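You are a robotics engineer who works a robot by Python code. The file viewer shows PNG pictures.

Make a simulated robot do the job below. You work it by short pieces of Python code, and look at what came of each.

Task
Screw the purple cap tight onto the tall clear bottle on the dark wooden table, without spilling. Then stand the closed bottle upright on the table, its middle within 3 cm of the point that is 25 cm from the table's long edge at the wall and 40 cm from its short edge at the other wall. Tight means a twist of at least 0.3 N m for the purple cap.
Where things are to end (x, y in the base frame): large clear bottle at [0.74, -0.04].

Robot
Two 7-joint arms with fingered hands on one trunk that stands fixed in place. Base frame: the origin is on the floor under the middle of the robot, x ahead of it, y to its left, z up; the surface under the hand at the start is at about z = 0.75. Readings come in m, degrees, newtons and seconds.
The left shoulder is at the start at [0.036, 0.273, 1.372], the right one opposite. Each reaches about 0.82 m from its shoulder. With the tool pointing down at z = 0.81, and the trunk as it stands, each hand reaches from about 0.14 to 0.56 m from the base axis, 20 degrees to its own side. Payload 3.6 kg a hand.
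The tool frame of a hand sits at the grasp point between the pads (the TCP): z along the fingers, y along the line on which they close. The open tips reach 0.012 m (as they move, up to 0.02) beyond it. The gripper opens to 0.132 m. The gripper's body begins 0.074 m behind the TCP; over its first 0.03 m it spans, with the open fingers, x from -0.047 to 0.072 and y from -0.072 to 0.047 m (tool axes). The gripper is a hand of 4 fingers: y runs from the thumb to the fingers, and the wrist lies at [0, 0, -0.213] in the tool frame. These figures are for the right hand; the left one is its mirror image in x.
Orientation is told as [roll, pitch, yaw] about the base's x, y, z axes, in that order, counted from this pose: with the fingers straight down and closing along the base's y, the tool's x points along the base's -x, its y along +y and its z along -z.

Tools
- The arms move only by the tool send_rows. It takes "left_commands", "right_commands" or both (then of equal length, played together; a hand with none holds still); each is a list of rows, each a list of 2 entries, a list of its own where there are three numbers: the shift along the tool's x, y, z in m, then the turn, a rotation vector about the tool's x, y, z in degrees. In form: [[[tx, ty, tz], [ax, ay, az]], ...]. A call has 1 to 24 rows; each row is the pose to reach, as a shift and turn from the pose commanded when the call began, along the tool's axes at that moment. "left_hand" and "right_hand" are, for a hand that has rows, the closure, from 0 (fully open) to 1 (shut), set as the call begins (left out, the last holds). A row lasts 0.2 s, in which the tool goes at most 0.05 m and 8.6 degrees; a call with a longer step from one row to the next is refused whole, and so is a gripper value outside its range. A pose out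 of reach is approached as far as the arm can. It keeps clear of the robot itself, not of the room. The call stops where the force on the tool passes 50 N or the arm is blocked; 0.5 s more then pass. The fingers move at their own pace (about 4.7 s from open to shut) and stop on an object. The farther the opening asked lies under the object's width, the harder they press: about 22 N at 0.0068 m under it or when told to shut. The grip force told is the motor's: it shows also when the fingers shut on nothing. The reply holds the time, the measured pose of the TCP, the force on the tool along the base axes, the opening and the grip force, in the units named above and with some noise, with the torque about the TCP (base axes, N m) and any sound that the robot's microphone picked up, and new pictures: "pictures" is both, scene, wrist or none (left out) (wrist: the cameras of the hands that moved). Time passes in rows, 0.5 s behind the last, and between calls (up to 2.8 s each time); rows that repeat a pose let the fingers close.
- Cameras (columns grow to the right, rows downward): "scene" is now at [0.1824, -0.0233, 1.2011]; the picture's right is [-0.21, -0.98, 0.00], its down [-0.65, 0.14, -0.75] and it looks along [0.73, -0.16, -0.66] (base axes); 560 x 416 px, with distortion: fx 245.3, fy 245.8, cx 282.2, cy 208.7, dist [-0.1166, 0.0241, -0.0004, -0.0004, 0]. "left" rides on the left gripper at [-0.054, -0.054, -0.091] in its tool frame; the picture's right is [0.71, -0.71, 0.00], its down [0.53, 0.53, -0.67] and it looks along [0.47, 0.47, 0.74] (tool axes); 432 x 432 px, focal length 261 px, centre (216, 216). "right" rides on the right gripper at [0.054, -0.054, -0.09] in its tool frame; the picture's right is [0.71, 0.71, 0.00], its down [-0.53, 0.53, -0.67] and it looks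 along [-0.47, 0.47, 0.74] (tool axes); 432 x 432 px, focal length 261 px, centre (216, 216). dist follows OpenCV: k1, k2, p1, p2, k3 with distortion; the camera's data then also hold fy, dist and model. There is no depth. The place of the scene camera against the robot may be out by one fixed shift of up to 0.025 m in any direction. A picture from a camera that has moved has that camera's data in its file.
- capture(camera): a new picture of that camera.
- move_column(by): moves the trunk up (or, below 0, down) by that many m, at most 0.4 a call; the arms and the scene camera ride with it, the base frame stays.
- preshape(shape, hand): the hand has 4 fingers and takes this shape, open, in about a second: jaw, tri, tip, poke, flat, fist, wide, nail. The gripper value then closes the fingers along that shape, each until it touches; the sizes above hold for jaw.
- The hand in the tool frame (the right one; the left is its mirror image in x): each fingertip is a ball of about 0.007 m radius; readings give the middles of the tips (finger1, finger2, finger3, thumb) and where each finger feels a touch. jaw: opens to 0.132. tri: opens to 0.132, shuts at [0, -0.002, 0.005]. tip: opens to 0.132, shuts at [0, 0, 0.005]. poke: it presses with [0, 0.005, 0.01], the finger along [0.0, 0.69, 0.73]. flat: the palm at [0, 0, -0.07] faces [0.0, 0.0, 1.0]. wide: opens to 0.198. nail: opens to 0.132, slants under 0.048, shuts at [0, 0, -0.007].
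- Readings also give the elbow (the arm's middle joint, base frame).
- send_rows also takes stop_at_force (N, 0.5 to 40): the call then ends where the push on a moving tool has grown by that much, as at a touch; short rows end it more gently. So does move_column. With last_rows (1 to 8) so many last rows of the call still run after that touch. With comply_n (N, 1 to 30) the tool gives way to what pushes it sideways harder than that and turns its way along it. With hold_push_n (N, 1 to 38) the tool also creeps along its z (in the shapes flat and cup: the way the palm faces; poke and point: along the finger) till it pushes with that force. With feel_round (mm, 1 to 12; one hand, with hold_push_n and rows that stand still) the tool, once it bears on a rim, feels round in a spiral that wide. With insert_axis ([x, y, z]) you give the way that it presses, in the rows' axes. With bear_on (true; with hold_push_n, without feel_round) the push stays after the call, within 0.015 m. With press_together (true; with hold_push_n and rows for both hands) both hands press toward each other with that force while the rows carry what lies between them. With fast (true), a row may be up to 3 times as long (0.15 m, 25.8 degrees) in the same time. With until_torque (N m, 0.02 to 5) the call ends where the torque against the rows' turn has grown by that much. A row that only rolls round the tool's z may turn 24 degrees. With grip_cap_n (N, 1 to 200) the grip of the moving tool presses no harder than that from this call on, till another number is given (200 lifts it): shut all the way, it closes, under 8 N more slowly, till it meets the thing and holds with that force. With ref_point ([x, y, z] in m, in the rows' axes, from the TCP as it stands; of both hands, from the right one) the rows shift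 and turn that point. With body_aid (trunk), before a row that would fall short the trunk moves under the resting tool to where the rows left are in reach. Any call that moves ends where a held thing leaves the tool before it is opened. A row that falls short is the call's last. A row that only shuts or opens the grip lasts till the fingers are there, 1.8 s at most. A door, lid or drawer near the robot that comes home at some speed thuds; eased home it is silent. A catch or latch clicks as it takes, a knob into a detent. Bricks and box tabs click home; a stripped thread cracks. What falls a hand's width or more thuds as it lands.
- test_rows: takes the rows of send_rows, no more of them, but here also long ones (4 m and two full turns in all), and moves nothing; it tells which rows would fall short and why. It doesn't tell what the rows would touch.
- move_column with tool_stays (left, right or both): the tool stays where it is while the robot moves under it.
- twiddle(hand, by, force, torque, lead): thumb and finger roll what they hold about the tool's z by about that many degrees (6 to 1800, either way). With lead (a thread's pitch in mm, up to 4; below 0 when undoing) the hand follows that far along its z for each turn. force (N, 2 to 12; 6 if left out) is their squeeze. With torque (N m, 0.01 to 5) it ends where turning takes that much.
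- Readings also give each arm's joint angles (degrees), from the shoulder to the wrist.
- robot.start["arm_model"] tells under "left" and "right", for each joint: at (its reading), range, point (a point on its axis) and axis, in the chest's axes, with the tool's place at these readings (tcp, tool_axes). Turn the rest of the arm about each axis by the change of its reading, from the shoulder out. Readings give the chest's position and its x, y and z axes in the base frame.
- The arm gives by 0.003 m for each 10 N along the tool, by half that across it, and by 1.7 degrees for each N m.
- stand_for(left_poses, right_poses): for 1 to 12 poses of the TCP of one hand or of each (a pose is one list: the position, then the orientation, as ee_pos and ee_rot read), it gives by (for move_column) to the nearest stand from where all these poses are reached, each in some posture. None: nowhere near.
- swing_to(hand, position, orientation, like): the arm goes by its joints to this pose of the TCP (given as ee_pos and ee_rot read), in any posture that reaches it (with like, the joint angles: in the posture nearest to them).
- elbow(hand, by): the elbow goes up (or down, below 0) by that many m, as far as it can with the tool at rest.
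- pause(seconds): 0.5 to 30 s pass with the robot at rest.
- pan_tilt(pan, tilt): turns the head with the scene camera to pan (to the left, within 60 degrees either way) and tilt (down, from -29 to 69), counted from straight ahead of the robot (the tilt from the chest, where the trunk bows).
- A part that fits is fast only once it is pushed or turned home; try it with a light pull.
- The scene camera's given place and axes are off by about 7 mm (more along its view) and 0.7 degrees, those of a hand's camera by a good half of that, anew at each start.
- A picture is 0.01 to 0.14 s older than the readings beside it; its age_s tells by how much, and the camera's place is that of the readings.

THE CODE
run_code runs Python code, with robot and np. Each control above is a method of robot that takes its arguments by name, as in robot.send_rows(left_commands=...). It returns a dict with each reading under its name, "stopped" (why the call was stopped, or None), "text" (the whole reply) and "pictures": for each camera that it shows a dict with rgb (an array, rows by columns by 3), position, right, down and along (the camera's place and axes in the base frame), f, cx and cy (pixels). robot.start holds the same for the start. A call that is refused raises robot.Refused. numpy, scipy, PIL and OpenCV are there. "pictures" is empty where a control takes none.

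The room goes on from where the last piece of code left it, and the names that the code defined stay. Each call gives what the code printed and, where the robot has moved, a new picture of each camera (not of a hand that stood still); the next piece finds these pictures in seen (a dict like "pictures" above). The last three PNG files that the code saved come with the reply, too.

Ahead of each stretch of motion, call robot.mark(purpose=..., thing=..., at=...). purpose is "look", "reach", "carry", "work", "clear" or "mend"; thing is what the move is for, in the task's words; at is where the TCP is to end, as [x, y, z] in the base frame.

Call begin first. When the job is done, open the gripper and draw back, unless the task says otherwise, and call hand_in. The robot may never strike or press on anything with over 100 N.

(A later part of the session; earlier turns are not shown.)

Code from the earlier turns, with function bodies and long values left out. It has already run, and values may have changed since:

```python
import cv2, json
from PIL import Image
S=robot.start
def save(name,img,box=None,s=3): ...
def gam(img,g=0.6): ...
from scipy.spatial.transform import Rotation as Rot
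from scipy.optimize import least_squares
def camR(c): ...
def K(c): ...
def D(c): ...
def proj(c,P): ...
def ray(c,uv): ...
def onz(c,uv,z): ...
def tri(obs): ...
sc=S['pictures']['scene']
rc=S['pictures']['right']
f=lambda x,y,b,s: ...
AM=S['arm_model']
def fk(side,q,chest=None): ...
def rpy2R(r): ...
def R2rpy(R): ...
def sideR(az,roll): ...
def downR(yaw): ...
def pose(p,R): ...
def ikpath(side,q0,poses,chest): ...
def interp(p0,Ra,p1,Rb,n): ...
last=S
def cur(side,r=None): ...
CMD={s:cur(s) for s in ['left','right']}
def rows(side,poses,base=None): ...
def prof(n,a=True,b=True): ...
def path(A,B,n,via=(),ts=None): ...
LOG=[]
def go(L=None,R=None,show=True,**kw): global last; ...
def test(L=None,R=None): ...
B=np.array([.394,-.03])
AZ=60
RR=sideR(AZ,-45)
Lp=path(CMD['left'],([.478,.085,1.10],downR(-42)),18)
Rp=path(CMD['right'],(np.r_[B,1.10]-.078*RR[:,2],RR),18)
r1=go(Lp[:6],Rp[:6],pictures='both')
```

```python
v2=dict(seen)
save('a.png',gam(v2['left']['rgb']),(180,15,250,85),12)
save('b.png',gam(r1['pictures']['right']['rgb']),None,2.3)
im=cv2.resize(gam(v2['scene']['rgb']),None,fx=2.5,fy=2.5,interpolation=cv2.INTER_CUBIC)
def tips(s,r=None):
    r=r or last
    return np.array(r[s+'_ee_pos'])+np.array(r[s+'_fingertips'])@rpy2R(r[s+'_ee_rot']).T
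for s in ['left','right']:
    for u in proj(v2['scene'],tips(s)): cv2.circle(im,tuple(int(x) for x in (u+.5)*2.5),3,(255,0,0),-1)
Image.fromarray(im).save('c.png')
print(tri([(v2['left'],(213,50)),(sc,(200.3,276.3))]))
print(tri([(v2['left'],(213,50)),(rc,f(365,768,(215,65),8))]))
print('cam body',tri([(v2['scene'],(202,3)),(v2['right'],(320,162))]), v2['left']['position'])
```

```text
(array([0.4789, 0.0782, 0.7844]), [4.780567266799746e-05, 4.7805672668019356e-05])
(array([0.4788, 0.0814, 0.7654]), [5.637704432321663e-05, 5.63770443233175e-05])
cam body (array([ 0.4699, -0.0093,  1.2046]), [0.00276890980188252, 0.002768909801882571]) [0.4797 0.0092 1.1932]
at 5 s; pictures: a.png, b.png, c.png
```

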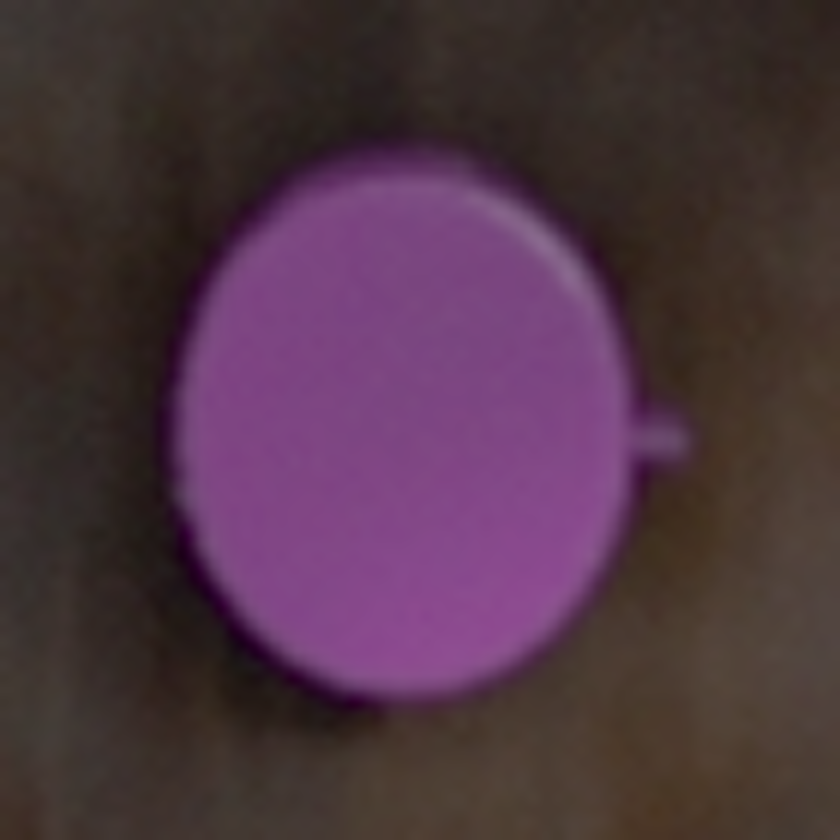

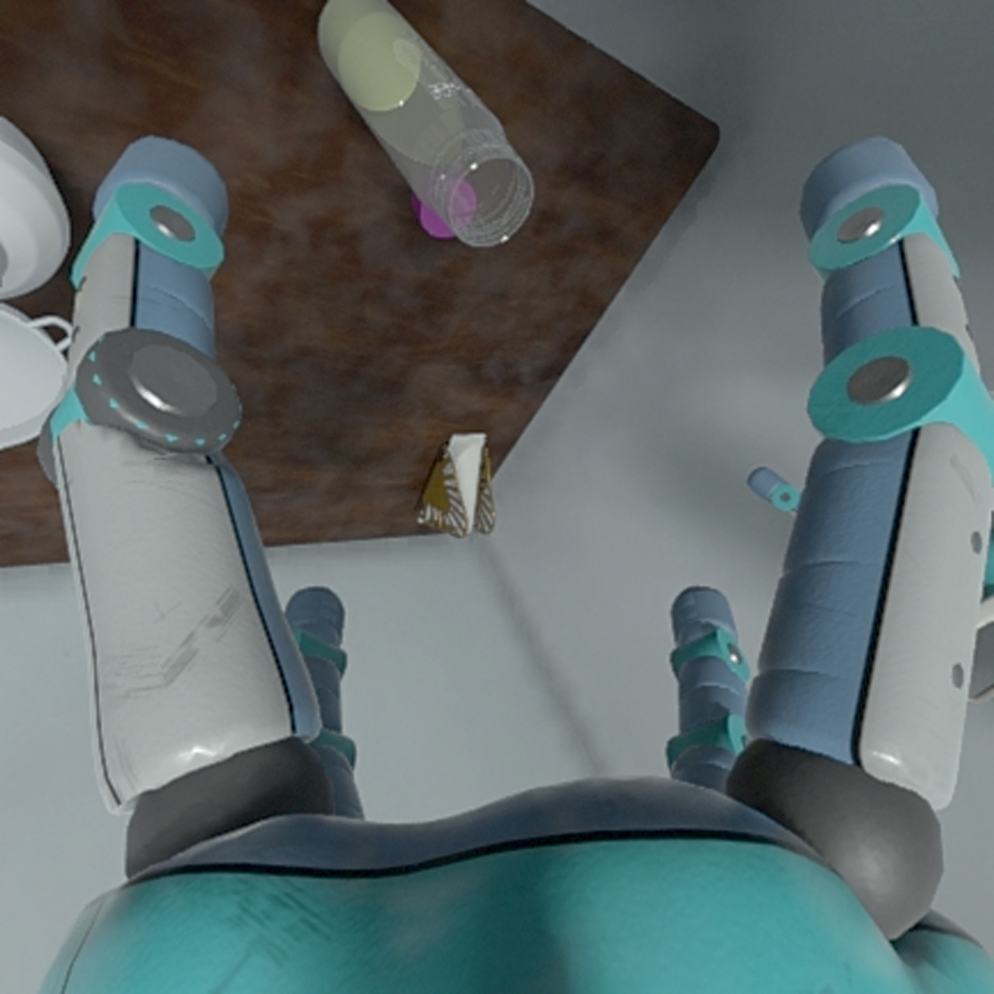

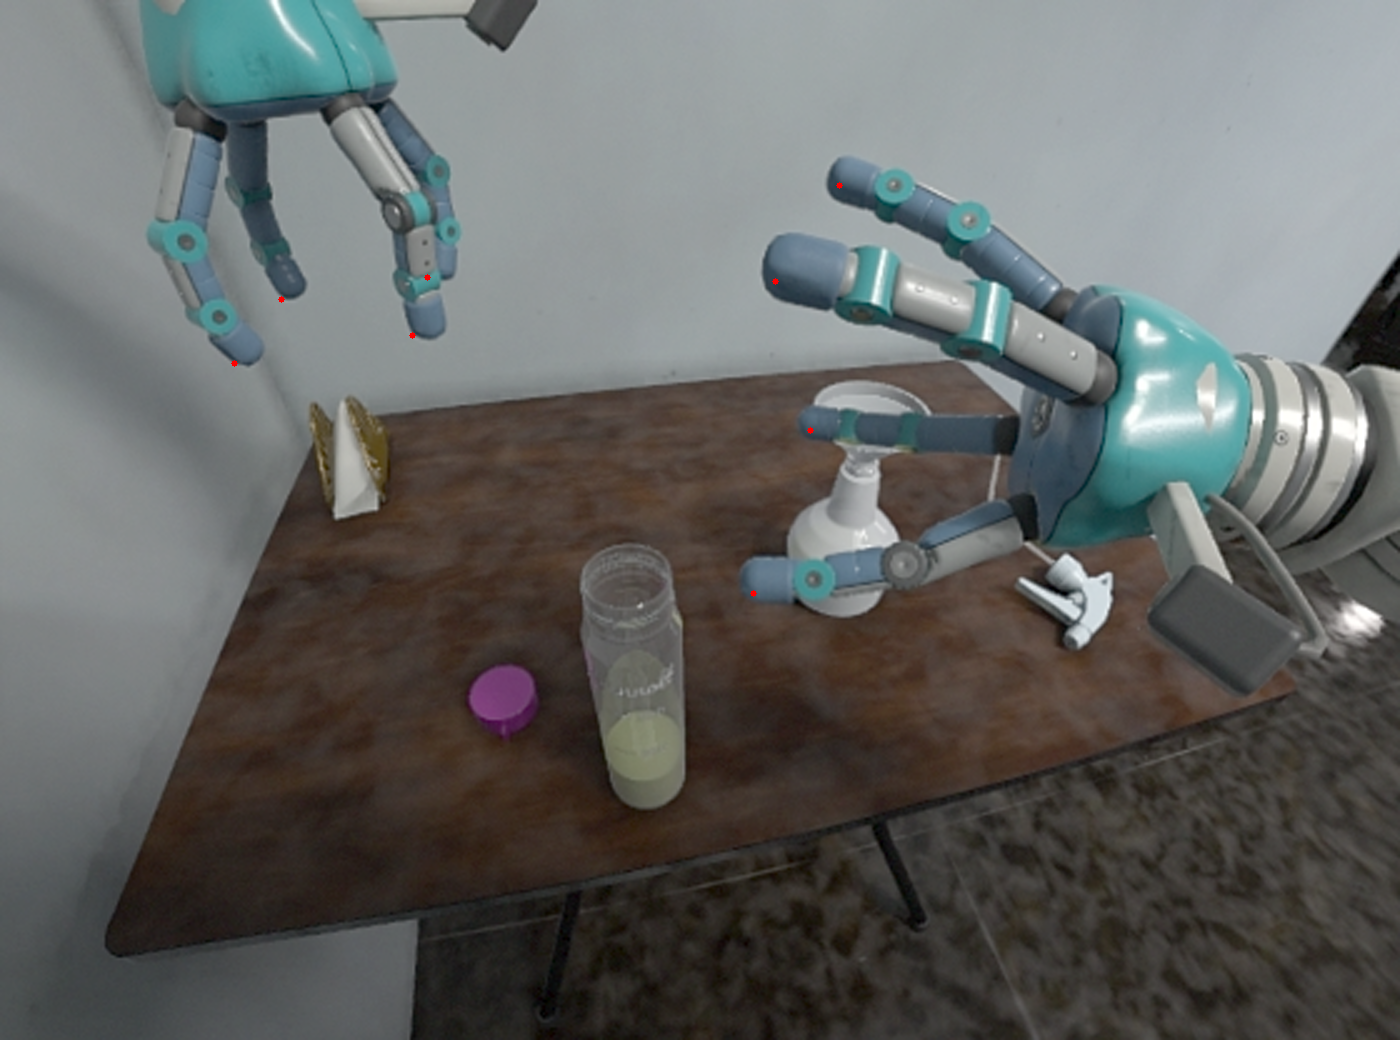

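```python
robot.mark(purpose="reach",thing="purple cap",at=[0.478,0.082,0.88])
r3=robot.move_column(by=-0.23); last=r3; print(r3['text'])
CMD={s:cur(s) for s in ['left','right']}
```

```text
time: 8.6
left_ee_pos: [0.4775, 0.0848, 0.8722]
left_ee_rot: [-0.1, 0.2, -42.2]
left_contact_force: [-0.2, 0.5, -0.3]
left_moment: [0.0, -0.02, 0.0]
left_opening: 0.0907
left_grasp_force: 0.1
left_shape: jaw
left_fingertips: [[-0.0518, 0.0002, 0.0048], [-0.0001, 0.0526, 0.0059], [0.0517, 0.0005, 0.0059], [0.0008, -0.0531, 0.0048]]
left_joint angles: [87.4, 35.0, -79.8, 88.8, 90.7, -82.3, 118.8]
left_elbow: [0.3555, 0.3405, 1.1268]
right_ee_pos: [0.3547, -0.0972, 0.8722]
right_ee_rot: [89.7, 45.1, -29.9]
right_contact_force: [-0.3, -0.4, 0.1]
right_moment: [-0.01, 0.01, -0.02]
right_opening: 0.1317
right_grasp_force: 0.1
right_shape: jaw
right_fingertips: [[0.072, 0.0006, 0.0057], [0.0005, 0.0726, 0.0049], [-0.0723, 0.0002, 0.0049], [-0.0002, -0.0724, 0.0057]]
right_joint angles: [-4.7, 35.9, -27.0, 126.5, 92.6, -22.9, -17.6]
right_elbow: [0.0168, -0.4544, 0.8474]
trunk travel left (down, up): [-0.386, 0.289]
chest position: [0.0099, -0.0002, 1.1098]
chest axes: [[0.999, 0.0, -0.0447], [0.0, 1.0, 0.0002], [0.0447, -0.0002, 0.999]]
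head pan, tilt: [-12.4, 41.5]
at 9 s; pictures: scene, right, left
```

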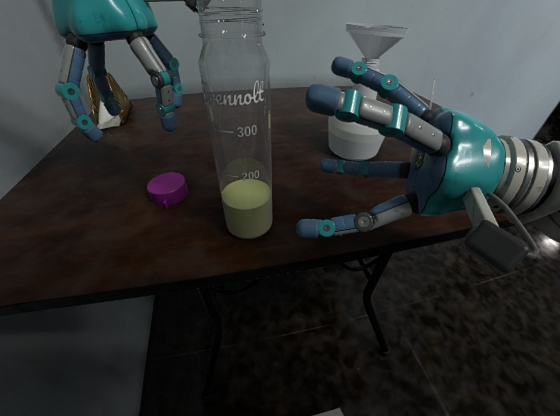

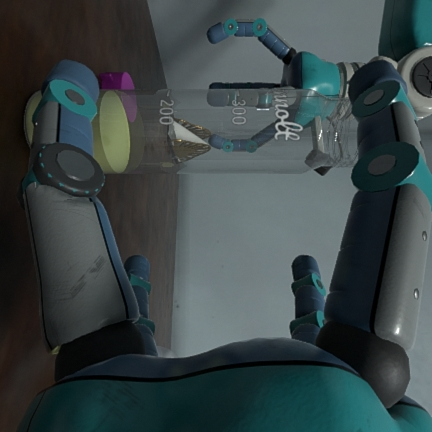

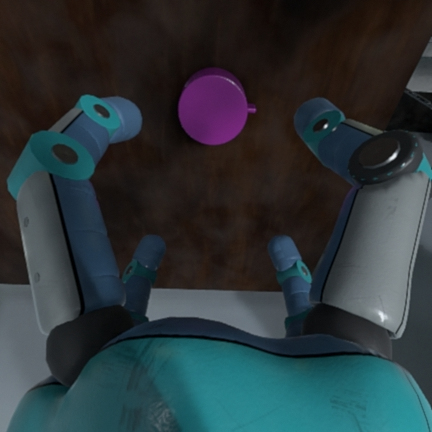

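```python
v3=dict(seen)
def avgcap(cam,n=5):
    ims=[robot.capture(camera=cam)['pictures'][cam] for i in range(n)]
    c=dict(ims[-1]); c['rgb']=np.mean([i['rgb'] for i in ims],0)
    for k in ['position','right','down','along']: c[k]=np.mean([i[k] for i in ims],0)
    return c
v3={k:avgcap(k) for k in ['scene','left','right']}
for k,v in v3.items(): print(k,v['position'],v['along'])
save('a.png',gam(v3['left']['rgb']),(165,55,265,155),10)
save('b.png',gam(v3['scene']['rgb']),(60,0,340,260),4)
save('c.png',gam(v3['right']['rgb']),(10,10,390,200),4)
```

```text
scene [ 0.1834 -0.0234  0.9679] [ 0.7311 -0.1601 -0.6632]
left [0.4802 0.0094 0.9632] [-0.0356  0.6679 -0.7433]
right [ 0.2435 -0.137   0.8727] [ 0.9498  0.3126 -0.0021]
at 9 s; pictures: a.png, b.png, c.png
```

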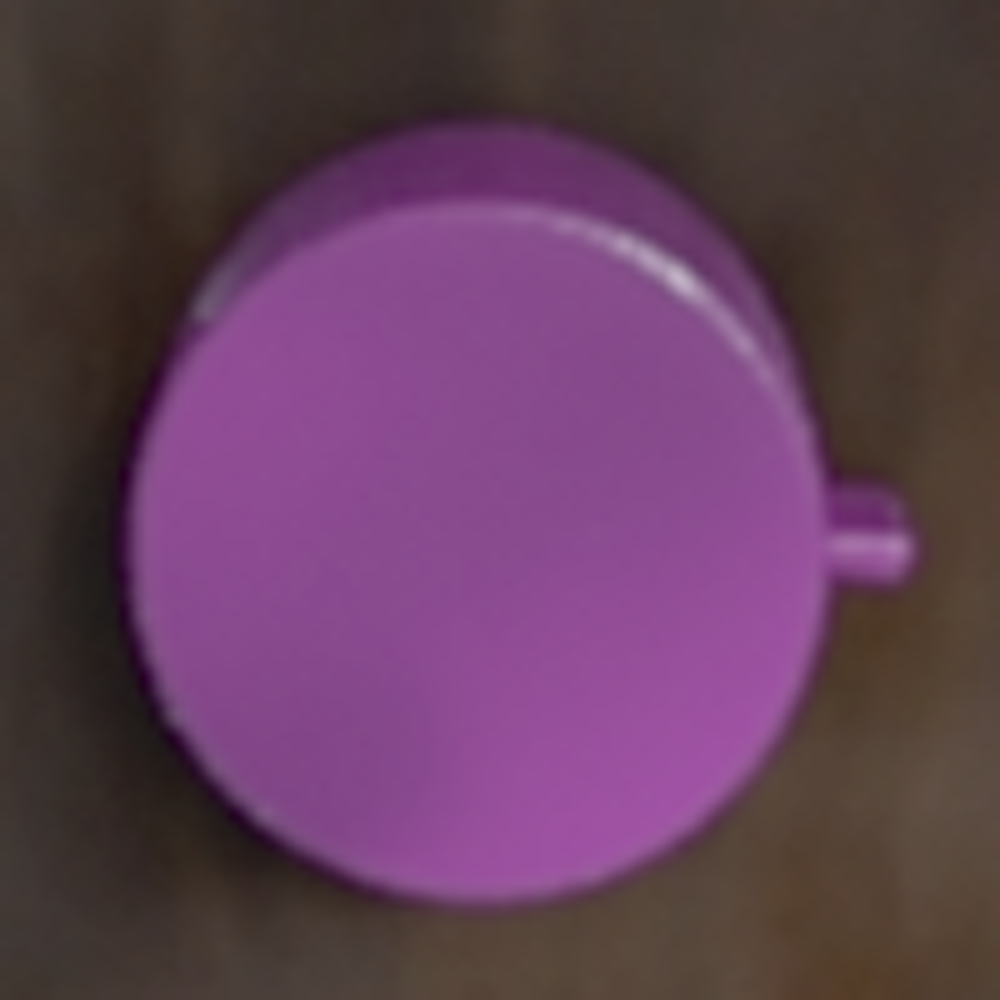

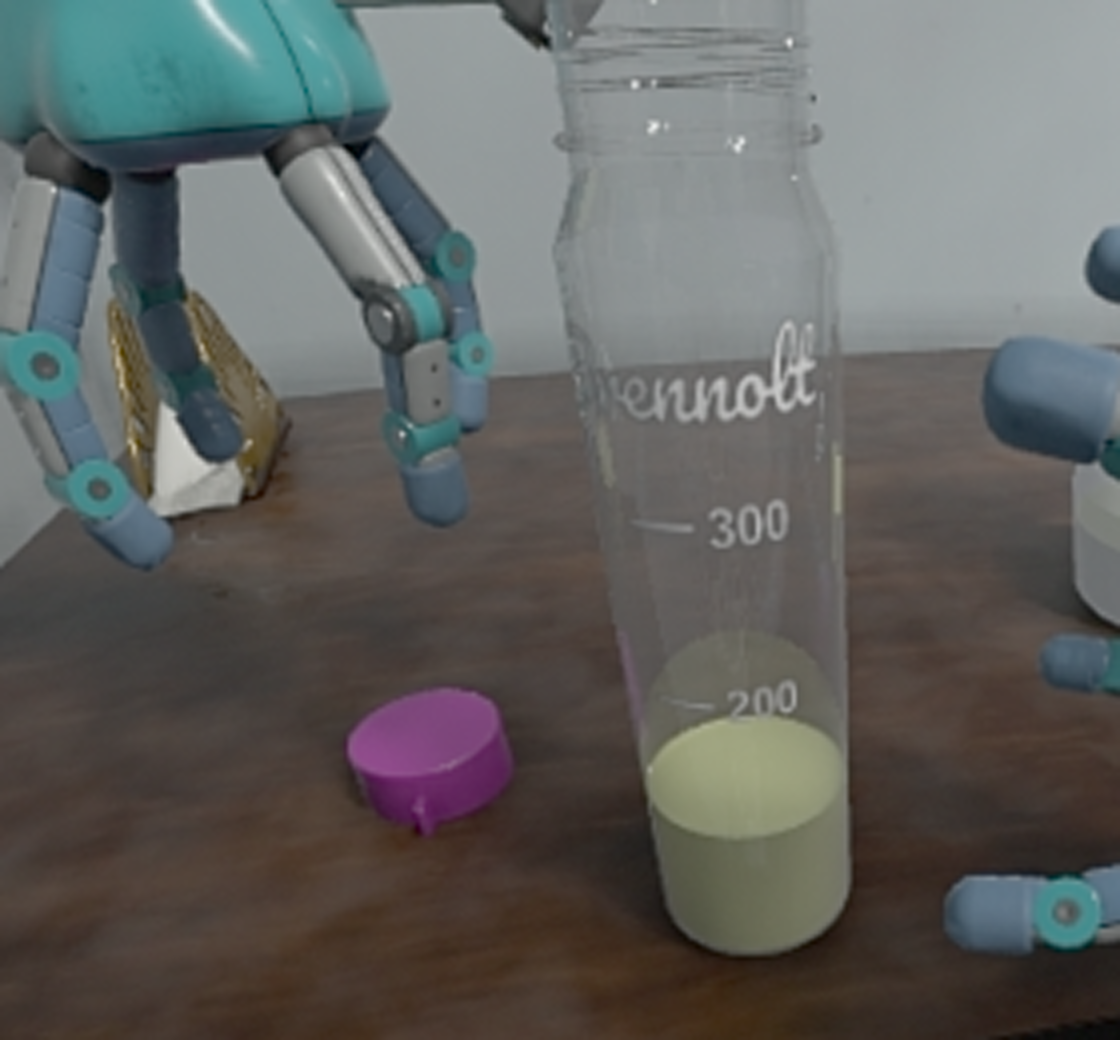

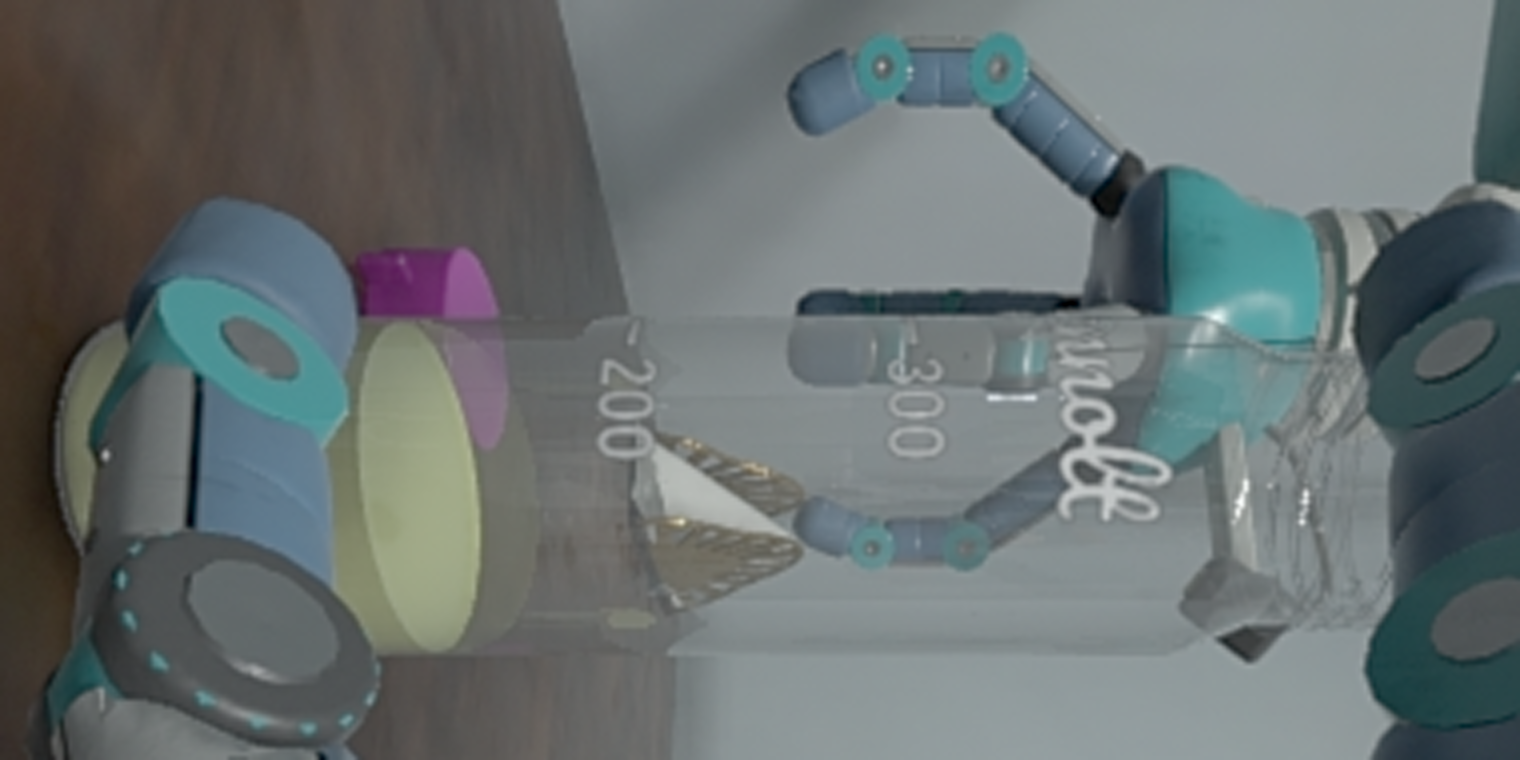

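```python
def pts(l,b,s): return np.array([f(x,y,b,s) for x,y in l])
r1c=r1['pictures']['right']
OB=[('left',v3['left'],'captop',pts([(480,203),(300,250),(180,380),(128,545),(180,730),(320,862),(480,905),(650,858),(780,725),(832,555),(790,400),(660,255)],(165,55),10)),
('left',v3['left'],'capbot',pts([(480,120),(350,152),(620,155),(260,225),(720,240)],(165,55),10)),
('left',v2['left'],'captop',pts([(405,172),(250,235),(172,430),(230,610),(400,702),(560,632),(638,440),(570,255)],(180,15),12)),
('scene',sc,'captop',pts([(450,152),(260,220),(150,410),(220,555),(360,598),(560,535),(672,350),(620,205)],(180,258),20)),
('scene',sc,'capbot',pts([(705,480),(640,615),(540,690),(330,715)],(180,258),20)),
('scene',v3['scene'],'captop',pts([(348,748),(375,708),(445,689),(490,698),(501,717),(470,755),(410,776),(365,770)],(60,0),4)),
('scene',v3['scene'],'capbot',pts([(512,770),(490,798),(450,819),(400,823),(378,813)],(60,0),4)),
('right',v3['right'],'captop',pts([(465,248),(446,290),(497,310),(506,390),(488,449)],(10,10),4)),
('right',v3['right'],'capbot',pts([(358,275),(362,310)],(10,10),4)),
('scene',v3['scene'],'liq',pts([(648,785),(680,738),(750,715),(815,731),(842,765),(810,816),(740,837),(675,823)],(60,0),4)),
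('scene',v3['scene'],'bot',pts([(750,956),(700,947),(810,937)],(60,0),4)),
('scene',v3['scene'],'side',pts([(557,260),(600,510),(640,750),(660,880),(836,250),(845,520),(849,750),(851,870)],(60,0),4)),
('right',v3['right'],'liq',pts([(403,324),(362,400),(361,500),(390,615),(435,652),(473,590),(478,500),(450,380)],(10,10),4)),
('right',v3['right'],'side',pts([(520,317),(720,317),(1190,317),(500,655),(800,655),(1150,654)],(10,10),4)),
('right',v3['right'],'bot',pts([(56,440),(68,365),(70,530)],(10,10),4)),
('scene',sc,'mouth',pts([(255,57),(150,92),(99,180),(140,245),(235,268),(345,235),(391,155),(345,85)],(220,210),8)),
('right',rc,'mouth',pts([(658,660),(620,755),(520,803),(420,780),(380,700),(430,600),(540,558),(620,585)],(215,65),8)),
('right',r1c,'mouth',pts([(534,190),(520,228),(483,246),(450,228),(444,200),(460,162),(495,148),(522,160)],(0,0),2.3)),
('right',rc,'liq',pts([(380,437),(265,335),(400,190),(497,290)],(215,65),8)),
('scene',sc,'liq',pts([(300,818),(185,715),(310,592),(422,700)],(220,210),8))]
T3=np.r_[tips('left',r3),tips('right',r3)]
PT=[]
for k,U in (('scene',pts([(150,545),(218,441),(437,500),(470,413),(975,912),(1062,662),(1022,385)],(60,0),4)),('right',pts([(815,105),(815,350),(815,520)],(10,10),4)),('left',np.array([(123,120),(312,120),(153,248),(282,248.)])),('right',np.array([(137,266),(305,267.)]))):
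    pr=proj(v3[k],T3)
    for u in U:
        i=np.argmin(np.linalg.norm(pr-u,axis=1));PT.append((k,v3[k],T3[i],u));print(k,i,u-pr[i])
CI={'scene':0,'left':1,'right':2}
def corr(k,c,x=None):
    x=XF if x is None else x
    e=x[6*CI[k]:6*CI[k]+6];Rm=camR(c);d=dict(c)
    d['position']=c['position']+e[:3]@Rm
    d['right'],d['down'],d['along']=Rot.from_rotvec(e[3:]).as_matrix()@Rm
    return d
names='cx cy cz cr tz bx by br lz lr mz mr'.split()
g0=[.479,.078,.78,.026,.752,.394,-.03,.028,.81,.027,.98,.023]
def res(x):
    g=dict(zip(names,x[18:]));o=[]
    C={'captop':(g['cx'],g['cy'],g['cz'],g['cr']-.0004),'capbot':(g['cx'],g['cy'],g['tz'],g['cr']),'liq':(g['bx'],g['by'],g['lz'],g['lr']),'bot':(g['bx'],g['by'],g['tz']+.001,g['br']-.001),'mouth':(g['bx'],g['by'],g['mz'],g['mr'])}
    th=np.linspace(0,2*np.pi,121)
    for k,c,n,U in OB:
        c=corr(k,c,x)
        if n=='side':
            for u in U:
                d=ray(c,u);w=np.array([g['bx'],g['by']])-c['position'][:2];h=d[:2]/np.linalg.norm(d[:2])
                o.append((abs(h[0]*w[1]-h[1]*w[0])-g['br'])/np.linalg.norm(w)*c['f']/.5)
        else:
            a,b,z,r=C[n];pr=proj(c,np.c_[a+r*np.cos(th),b+r*np.sin(th),z+0*th]).astype(np.float32)
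            o+=[cv2.pointPolygonTest(pr,(float(u[0]),float(u[1])),True)/.6 for u in U]
    for k,c,P,u in PT: o+=list((proj(corr(k,c,x),P)[0]-u)/1.5)
    o+=list(x[:18]/np.array([.01]*3+[.012]*3+([.003]*3+[.007]*3)*2))
    return np.array(o)
def jac(x):
    return np.array([(res(x+h)-res(x-h))/2e-4 for h in np.eye(len(x))*1e-4]).T
sol=least_squares(res,np.r_[np.zeros(18),g0],jac=jac,loss='soft_l1',x_scale=.003,max_nfev=25);XF=sol.x
sd=np.sqrt(np.diag(np.linalg.inv(sol.jac.T@sol.jac)))
print(XF[:18].reshape(3,6));G=dict(zip(names,XF[18:]))
for n,a,b in zip(names,XF[18:],sd[18:]):print(n,round(a,4),round(b,4))
print(np.sqrt(np.mean(sol.fun**2)))
```

```text
scene 2 [ 5.4883 -4.4308]
scene 1 [ 3.2816 -5.3916]
scene 3 [ 5.5249 -4.58  ]
scene 0 [ 7.4502 -3.55  ]
scene 7 [ 2.8002 -5.4915]
scene 6 [ 1.531  -3.2391]
scene 4 [ 5.9831 -7.8283]
right 2 [ 2.8504 -1.3642]
right 3 [2.3167 0.3081]
right 0 [ 1.2919 -0.313 ]
left 0 [ 9.1786 -1.9314]
left 3 [-2.7938 -0.4825]
left 1 [ 5.3179 -1.5347]
left 2 [ 4.2162 -1.187 ]
right 6 [ 6.677  -3.0905]
right 5 [ 3.0579 -1.573 ]
[[-0.0059  0.0055 -0.004  -0.0025 -0.0111  0.0122]
 [-0.0014  0.0023 -0.0052 -0.003   0.0005 -0.0025]
 [-0.0034  0.0003 -0.0028  0.0043 -0.0015 -0.0019]]
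cx 0.4798 0.0005
cy 0.0804 0.0006
cz 0.7715 0.0007
cr 0.0265 0.0002
tz 0.7521 0.0007
bx 0.3975 0.0007
by -0.0261 0.0005
br 0.0279 0.0002
lz 0.799 0.0006
lr 0.0272 0.0002
mz 0.9719 0.0009
mr 0.0236 0.0003
1.1972977359435522
at 9 s; pictures: none, as the robot has not moved
```

```python
def fk(side,q,chest=None):
    m=AM[side]; ch=np.array(last['chest position'] if chest is None else chest); A=np.array(last['chest axes']).T
    R=np.eye(3);t=np.zeros(3);pts_=[]
    for i in range(7):
        p=np.array(m['point'][i]);a=np.array(m['axis'][i]);a=a/np.linalg.norm(a)
        pts_.append(ch+A@(R@p+t))
        Ri=Rot.from_rotvec(a*np.radians(q[i]-m['at'][i])).as_matrix()
        t=t+R@(p-Ri@p);R=R@Ri
    return ch+A@(R@np.array(m['tcp'])+t),A@R@np.array(m['tool_axes']).T,np.array(pts_)
def sim(side,P,q=None,step=2,chest=None):
    o=ikpath(side,last[side+'_joint angles'] if q is None else q,P,chest)
    for i in list(range(0,len(P)-1,step))+[len(P)-1]: print(side,np.round(P[i][0],3),np.round(o[i][0]),round(o[i][1],4),o[i][2])
    return o[-1][0]
A=(np.array([.480,.0803,.768]),downR(-42))
P1=path(CMD['left'],A,6);P2=path(A,([.3975,-.026,1.01],downR(-42)),14,via=[[.48,.08,.95],[.475,.07,1.03]])
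sim('left',P1+P2);test(P1+P2)
GR=(np.array([.3975,-.026,.872])+.0*RR[:,2],RR)
P3=path(CMD['right'],GR,6);P4=path(GR,([.74,-.04,.872],sideR(15,-45)),16,via=[[.40,-.026,.92],[.74,-.03,.92]])
sim('right',P3+P4);test(None,P3+P4)
c=corr('scene',v3['scene'])
for uv in [(155,298),(152,350),(149,412)]: print(onz(c,uv,0))
```

```text
left [0.478 0.084 0.864] [ 86.  34. -80.  88.  90. -81. 118.] 0.0002 [0.3558 0.3429 1.12  ]
left [0.479 0.083 0.82 ] [ 83.  32. -83.  85.  86. -78. 118.] 0.0 [0.3556 0.3366 1.0958]
left [0.48  0.081 0.777] [ 80.  29. -85.  82.  83. -74. 117.] 0.0 [0.3537 0.3281 1.071 ]
left [0.48  0.08  0.776] [ 79.  29. -85.  81.  83. -74. 117.] 0.0001 [0.3536 0.3275 1.0704]
left [0.48  0.08  0.813] [ 83.  31. -83.  84.  86. -77. 118.] 0.0 [0.3558 0.3332 1.0917]
left [0.479 0.078 0.874] [ 88.  34. -80.  87.  91. -82. 119.] 0.0 [0.357  0.3378 1.125 ]
left [0.474 0.071 0.934] [ 93.  35. -76.  88.  95. -87. 120.] 0.0 [0.3562 0.3354 1.1572]
left [0.459 0.051 0.988] [ 98.  34. -73.  88. 100. -92. 123.] 0.0 [0.3547 0.321  1.1868]
left [0.426 0.009 1.013] [102.  29. -72.  89. 103. -93. 129.] 0.0 [0.3545 0.2889 1.203 ]
left [ 0.402 -0.02   1.011] [104.  25. -72.  89. 103. -92. 134.] 0.0 [0.3542 0.2646 1.205 ]
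left [ 0.398 -0.026  1.01 ] [104.  24. -72.  89. 103. -92. 135.] 0.0001 [0.354  0.2597 1.2049]
every row is in reach
left fingertips at the last pose, as now bent (base frame): [[0.436, -0.061, 1.003], [0.432, 0.013, 1.003], [0.358, 0.008, 1.003], [0.362, -0.066, 1.004]]
right [ 0.358 -0.091  0.872] [ -3.  35. -28. 126.  91. -23. -16.] 0.0002 [ 0.0239 -0.4514  0.8463]
right [ 0.376 -0.062  0.872] [  2.  31. -32. 123.  81. -21.  -8.] 0.0 [ 0.0511 -0.4319  0.8355]
right [ 0.394 -0.032  0.872] [  5.  26. -33. 119.  73. -22.  -2.] 0.0 [ 0.0716 -0.403   0.8238]
right [ 0.4   -0.026  0.878] [  6.  23. -32. 119.  68. -24.   1.] 0.0 [ 0.0732 -0.3902  0.819 ]
right [ 0.431 -0.026  0.894] [  7.  17. -28. 118.  59. -28.   9.] 0.0 [ 0.0819 -0.3611  0.8112]
right [ 0.486 -0.027  0.904] [ 11.  10. -23. 112.  49. -30.  13.] 0.0 [ 0.1052 -0.3202  0.808 ]
right [ 0.541 -0.029  0.908] [ 16.   3. -18. 104.  41. -29.  15.] 0.0 [ 0.1318 -0.2821  0.813 ]
right [ 0.597 -0.03   0.908] [ 22.  -4. -13.  93.  34. -26.  16.] 0.0 [ 0.1606 -0.2468  0.8259]
right [ 0.653 -0.032  0.904] [ 30.  -9.  -6.  80.  27. -20.  16.] 0.0 [ 0.1926 -0.2151  0.8477]
right [ 0.708 -0.035  0.894] [ 40. -13.   2.  63.  21. -10.  16.] 0.0001 [ 0.2302 -0.1897  0.8811]
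right [ 0.738 -0.039  0.878] [ 48. -13.   8.  47.  20.   1.  15.] 0.0 [ 0.258  -0.1817  0.9096]
right [ 0.74  -0.04   0.872] [ 49. -13.   9.  44.  20.   3.  15.] 0.0 [ 0.2609 -0.181   0.913 ]
every row is in reach
right fingertips at the last pose, as now bent (base frame): [[0.732, 0.008, 0.924], [0.758, -0.09, 0.924], [0.758, -0.09, 0.823], [0.732, 0.009, 0.822]]
[0.7841 0.3973 0.    ]
[0.5624 0.381  0.    ]
[0.3615 0.3673 0.    ]
at 9 s; pictures: scene
```

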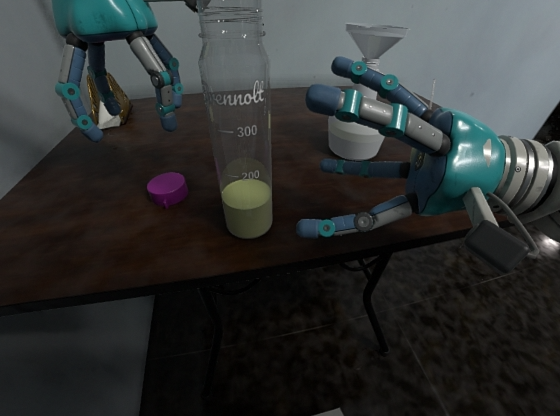

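```python
robot.mark(purpose="reach",thing="purple cap",at=[0.480,0.0803,0.769])
A=(np.array([.480,.0803,.7695]),downR(-42))
r4=go(path(CMD['left'],A,8,via=[[.48,.0803,.84]],ts=[.08,.25,.46,.66,.82,.92,.975,1]),left_hand=0.43)
```

```text
time: 10.5
left_ee_pos: [0.4794, 0.0805, 0.7678]
left_ee_rot: [0.1, -0.1, -41.6]
left_contact_force: [-0.5, 0.1, -0.2]
left_moment: [0.02, 0.03, 0.01]
left_opening: 0.0748
left_grasp_force: 0.0
left_shape: jaw
left_fingertips: [[-0.0444, 0.0006, 0.0051], [-0.0003, 0.044, 0.0053], [0.0444, -0.0001, 0.0048], [-0.0009, -0.044, 0.006]]
left_joint angles: [78.4, 28.7, -84.4, 81.6, 81.8, -74.5, 117.7]
left_elbow: [0.3548, 0.3294, 1.0651]
right_ee_pos: [0.3553, -0.0971, 0.872]
right_ee_rot: [89.7, 45.1, -29.9]
right_contact_force: [0.5, 0.2, -0.6]
right_moment: [-0.02, 0.02, 0.01]
right_opening: 0.1317
right_grasp_force: 0.2
right_shape: jaw
right_fingertips: [[0.072, 0.0006, 0.0057], [0.0005, 0.0726, 0.0049], [-0.0723, 0.0002, 0.0049], [-0.0002, -0.0724, 0.0057]]
right_joint angles: [-4.7, 35.9, -27.1, 126.5, 92.7, -23.0, -17.7]
right_elbow: [0.0143, -0.4545, 0.8502]
left joints allow a turn about the tool's z of: [290.0, -50.0]
trunk travel left (down, up): [-0.386, 0.289]
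chest position: [0.0099, -0.0, 1.1097]
chest axes: [[0.999, 0.0, -0.0447], [0.0, 1.0, 0.0], [0.0447, 0.0, 0.999]]
head pan, tilt: [-12.4, 41.5]
at 11 s; pictures: scene, left
```

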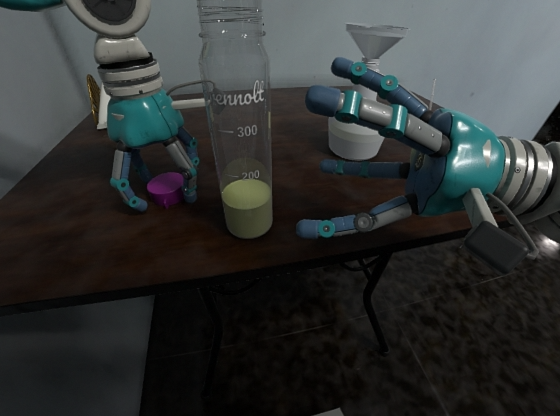

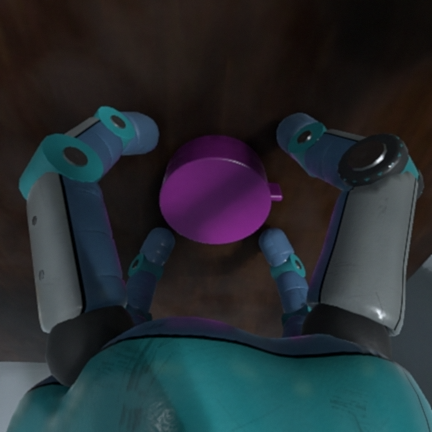

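```python
v4={k:avgcap(k) for k in ['scene','left','right']}
robot.mark(purpose="reach",thing="purple cap",at=[0.480,0.0803,0.769])
r5=go([A]*3,left_hand=1.0)
v5={k:avgcap(k) for k in ['scene','left','right']}
save('a.png',gam(v5['left']['rgb']),(115,95,325,295),5)
save('b.png',gam(v5['scene']['rgb']),(105,130,225,230),8)
save('c.png',gam(v4['left']['rgb']),(115,95,325,295),5)
```

```text
time: 12.5
left_ee_pos: [0.4794, 0.0806, 0.7678]
left_ee_rot: [0.1, -0.1, -41.6]
left_contact_force: [0.6, -0.6, -0.6]
left_mean force: [0.02, 0.02, 0.16]
left_moment: [0.04, -0.01, 0.01]
left_opening: 0.0453
left_grasp_force: 21.9
left_shape: jaw
left_fingertips: [[-0.0301, -0.0005, 0.0049], [0.0001, 0.031, 0.0051], [0.0287, 0.0007, 0.0043], [0.0003, -0.0272, 0.0046]]
left_touch: [[-0.0261, 0.001, 0.0046], [0.0, 0.0281, 0.0048], [0.026, 0.0009, 0.0056], [0.0002, -0.0226, 0.0055]]
left_joint angles: [78.4, 28.8, -84.4, 81.6, 81.8, -74.5, 117.7]
left_elbow: [0.3548, 0.3294, 1.0651]
right_ee_pos: [0.3553, -0.097, 0.8719]
right_ee_rot: [89.7, 45.1, -29.9]
right_contact_force: [-0.8, 0.0, 0.7]
right_mean force: [0.02, -0.02, 0.06]
right_moment: [-0.01, -0.03, 0.03]
right_opening: 0.1317
right_grasp_force: 0.1
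right_shape: jaw
right_fingertips: [[0.072, 0.0006, 0.0057], [0.0005, 0.0726, 0.0049], [-0.0723, 0.0002, 0.0049], [-0.0002, -0.0724, 0.0057]]
right_joint angles: [-4.7, 35.9, -27.1, 126.5, 92.7, -23.0, -17.7]
right_elbow: [0.0143, -0.4545, 0.8502]
left joints allow a turn about the tool's z of: [290.0, -50.0]
trunk travel left (down, up): [-0.386, 0.289]
chest position: [0.01, -0.0, 1.1097]
chest axes: [[0.999, 0.0, -0.0448], [0.0, 1.0, 0.0], [0.0448, 0.0, 0.999]]
head pan, tilt: [-12.4, 41.5]
at 13 s; pictures: scene, left, a.png, b.png, c.png
```

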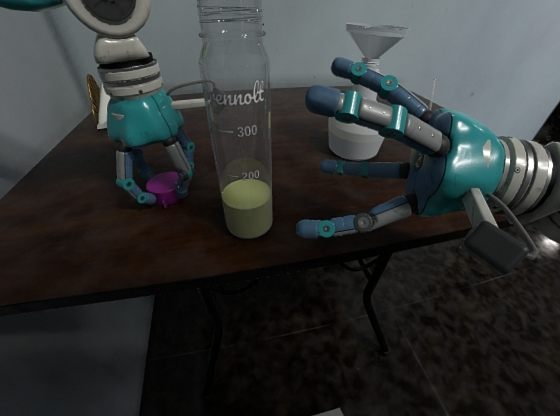

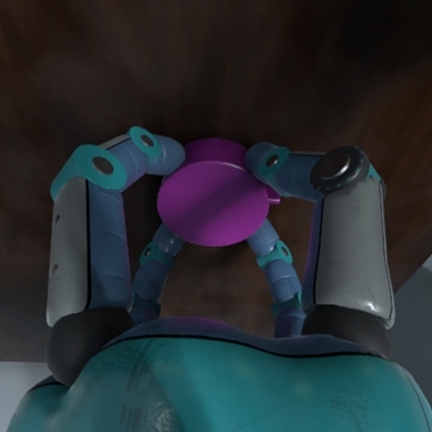

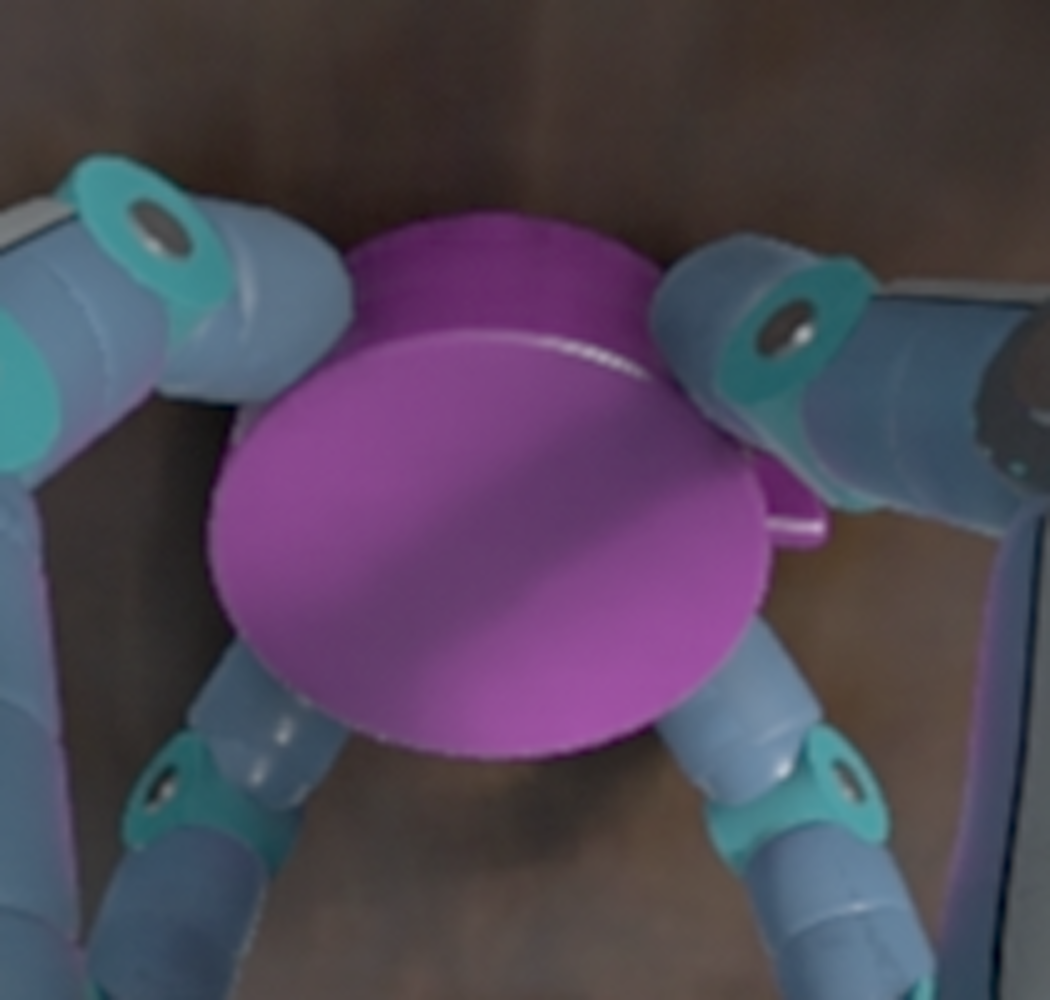

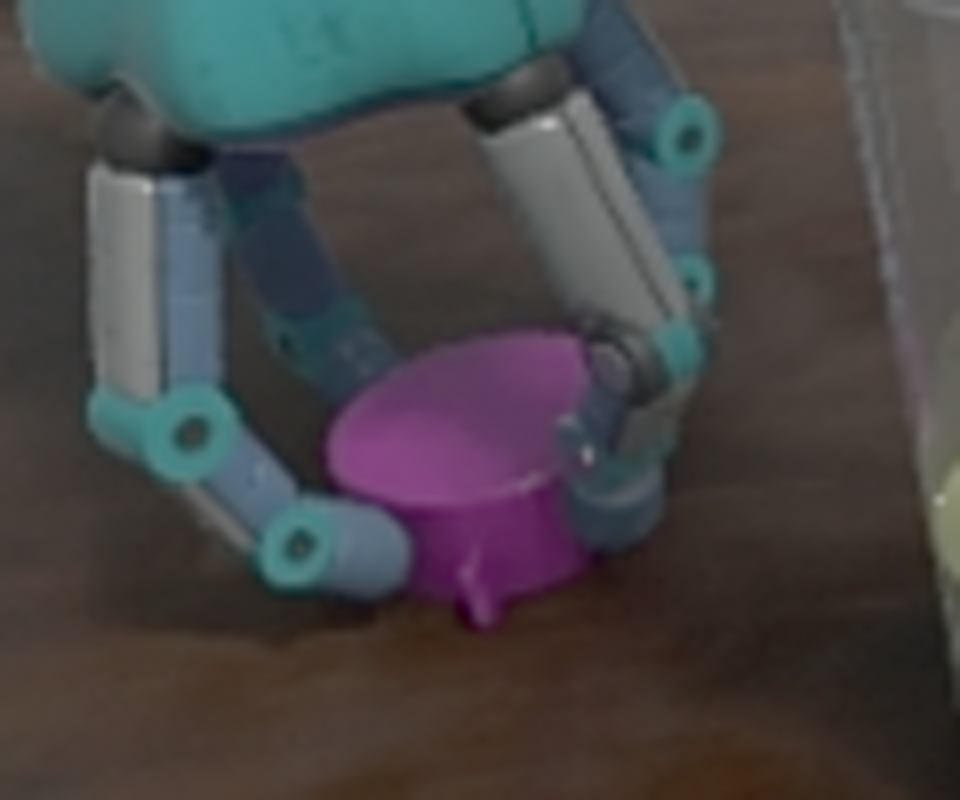

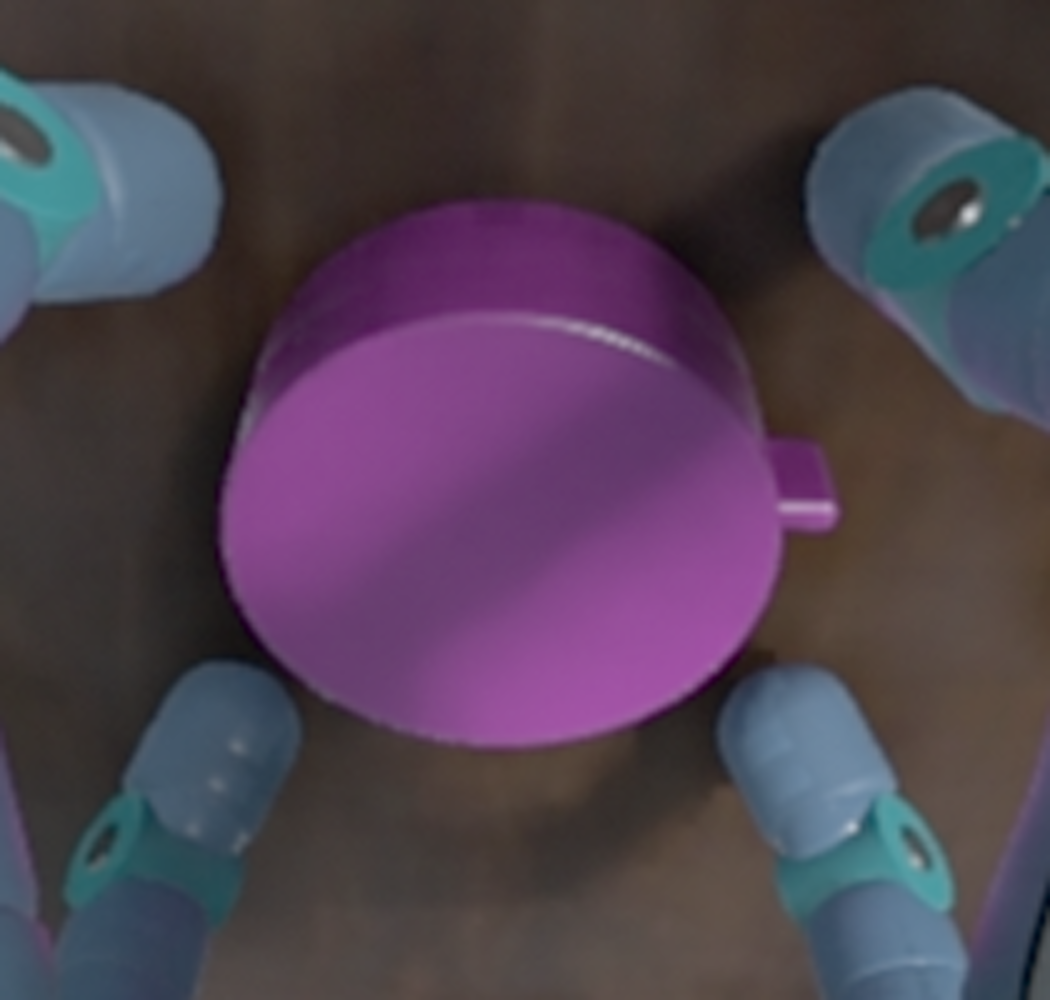

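```python
capoff=np.array([-.0004,.002,0])
B=np.array([.3973,-.026])
RL=downR(-42)
H=(np.r_[B,1.012]-RL@capoff,RL)
Lp=path(CMD['left'],H,15,via=[[.482,.078,.93],[.495,.06,1.04],[.45,.04,1.035]])
for p,_ in Lp: print(np.round(p,3),round(np.linalg.norm(p[:2]-B),3))
GR=(np.r_[B,.872]-.004*RR[:,2],RR)
Rp=[CMD['right']]*6+path(CMD['right'],GR,9)
sim('left',Lp)
robot.mark(purpose="carry",thing="purple cap",at=[float(x) for x in H[0]])
r6=go(Lp,Rp)
```

```text
[0.48  0.08  0.777] 0.135
[0.48  0.08  0.792] 0.135
[0.481 0.079 0.814] 0.134
[0.481 0.078 0.843] 0.134
[0.482 0.076 0.872] 0.133
[0.482 0.073 0.902] 0.131
[0.482 0.07  0.931] 0.128
[0.48  0.065 0.96 ] 0.123
[0.475 0.057 0.988] 0.114
[0.464 0.045 1.011] 0.097
[0.445 0.026 1.023] 0.07
[0.424 0.005 1.022] 0.041
[ 0.409 -0.011  1.017] 0.019
[ 0.4   -0.022  1.014] 0.005
[ 0.396 -0.027  1.012] 0.002
left [0.48  0.08  0.777] [ 79.  29. -84.  81.  83. -75. 117.] 0.0001 [0.3531 0.3284 1.0676]
left [0.481 0.079 0.814] [ 82.  31. -82.  84.  85. -78. 118.] 0.0 [0.3556 0.3328 1.0881]
left [0.482 0.076 0.872] [ 87.  33. -79.  86.  90. -83. 118.] 0.0 [0.3576 0.335  1.1202]
left [0.482 0.07  0.931] [ 92.  34. -76.  86.  94. -88. 118.] 0.0 [0.3576 0.3312 1.1513]
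left [0.475 0.057 0.988] [ 97.  34. -73.  85.  99. -93. 119.] 0.0 [0.3558 0.3204 1.1816]
left [0.445 0.026 1.023] [102.  31. -70.  86. 102. -95. 125.] 0.0 [0.3541 0.2987 1.2026]
left [ 0.409 -0.011  1.017] [103.  26. -70.  89. 103. -94. 133.] 0.0 [0.3547 0.2721 1.2038]
left [ 0.396 -0.027  1.012] [104.  24. -71.  89. 103. -93. 135.] 0.0001 [0.3546 0.2585 1.2026]
time: 16.0
left_ee_pos: [0.3946, -0.0273, 1.0122]
left_ee_rot: [0.2, -0.1, -41.7]
left_contact_force: [-0.4, 0.0, -0.1]
left_moment: [0.02, 0.0, 0.02]
left_opening: 0.0454
left_grasp_force: 21.5
left_shape: jaw
left_fingertips: [[-0.0301, -0.0005, 0.0049], [0.0001, 0.031, 0.0051], [0.0289, 0.0006, 0.0043], [0.0003, -0.0272, 0.0046]]
left_touch: [[-0.0263, 0.0015, 0.0045], [-0.0003, 0.0274, 0.0045], [0.0262, 0.001, 0.0046], [0.0001, -0.0227, 0.0052]]
left_joint angles: [104.6, 24.1, -71.3, 89.8, 103.1, -92.6, 136.2]
left_elbow: [0.3554, 0.2571, 1.2044]
right_ee_pos: [0.396, -0.0294, 0.8698]
right_ee_rot: [90.0, 44.6, -30.2]
right_contact_force: [-0.4, -0.7, 0.5]
right_moment: [-0.01, 0.02, -0.02]
right_opening: 0.1317
right_grasp_force: 0.0
right_shape: jaw
right_fingertips: [[0.072, 0.0006, 0.0057], [0.0005, 0.0726, 0.0049], [-0.0723, 0.0002, 0.0049], [-0.0002, -0.0724, 0.0057]]
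right_joint angles: [4.9, 24.6, -32.6, 118.8, 72.0, -23.3, -2.4]
right_elbow: [0.0726, -0.3947, 0.819]
left joints allow a turn about the tool's z of: [310.0, -40.0]
right joints allow a turn about the tool's z of: [190.0, -340.0]
trunk travel left (down, up): [-0.386, 0.289]
chest position: [0.01, -0.0, 1.1096]
chest axes: [[0.999, 0.0, -0.0449], [0.0, 1.0, 0.0], [0.0449, 0.0, 0.999]]
head pan, tilt: [-12.4, 41.5]
at 16 s; pictures: scene, right, left
```

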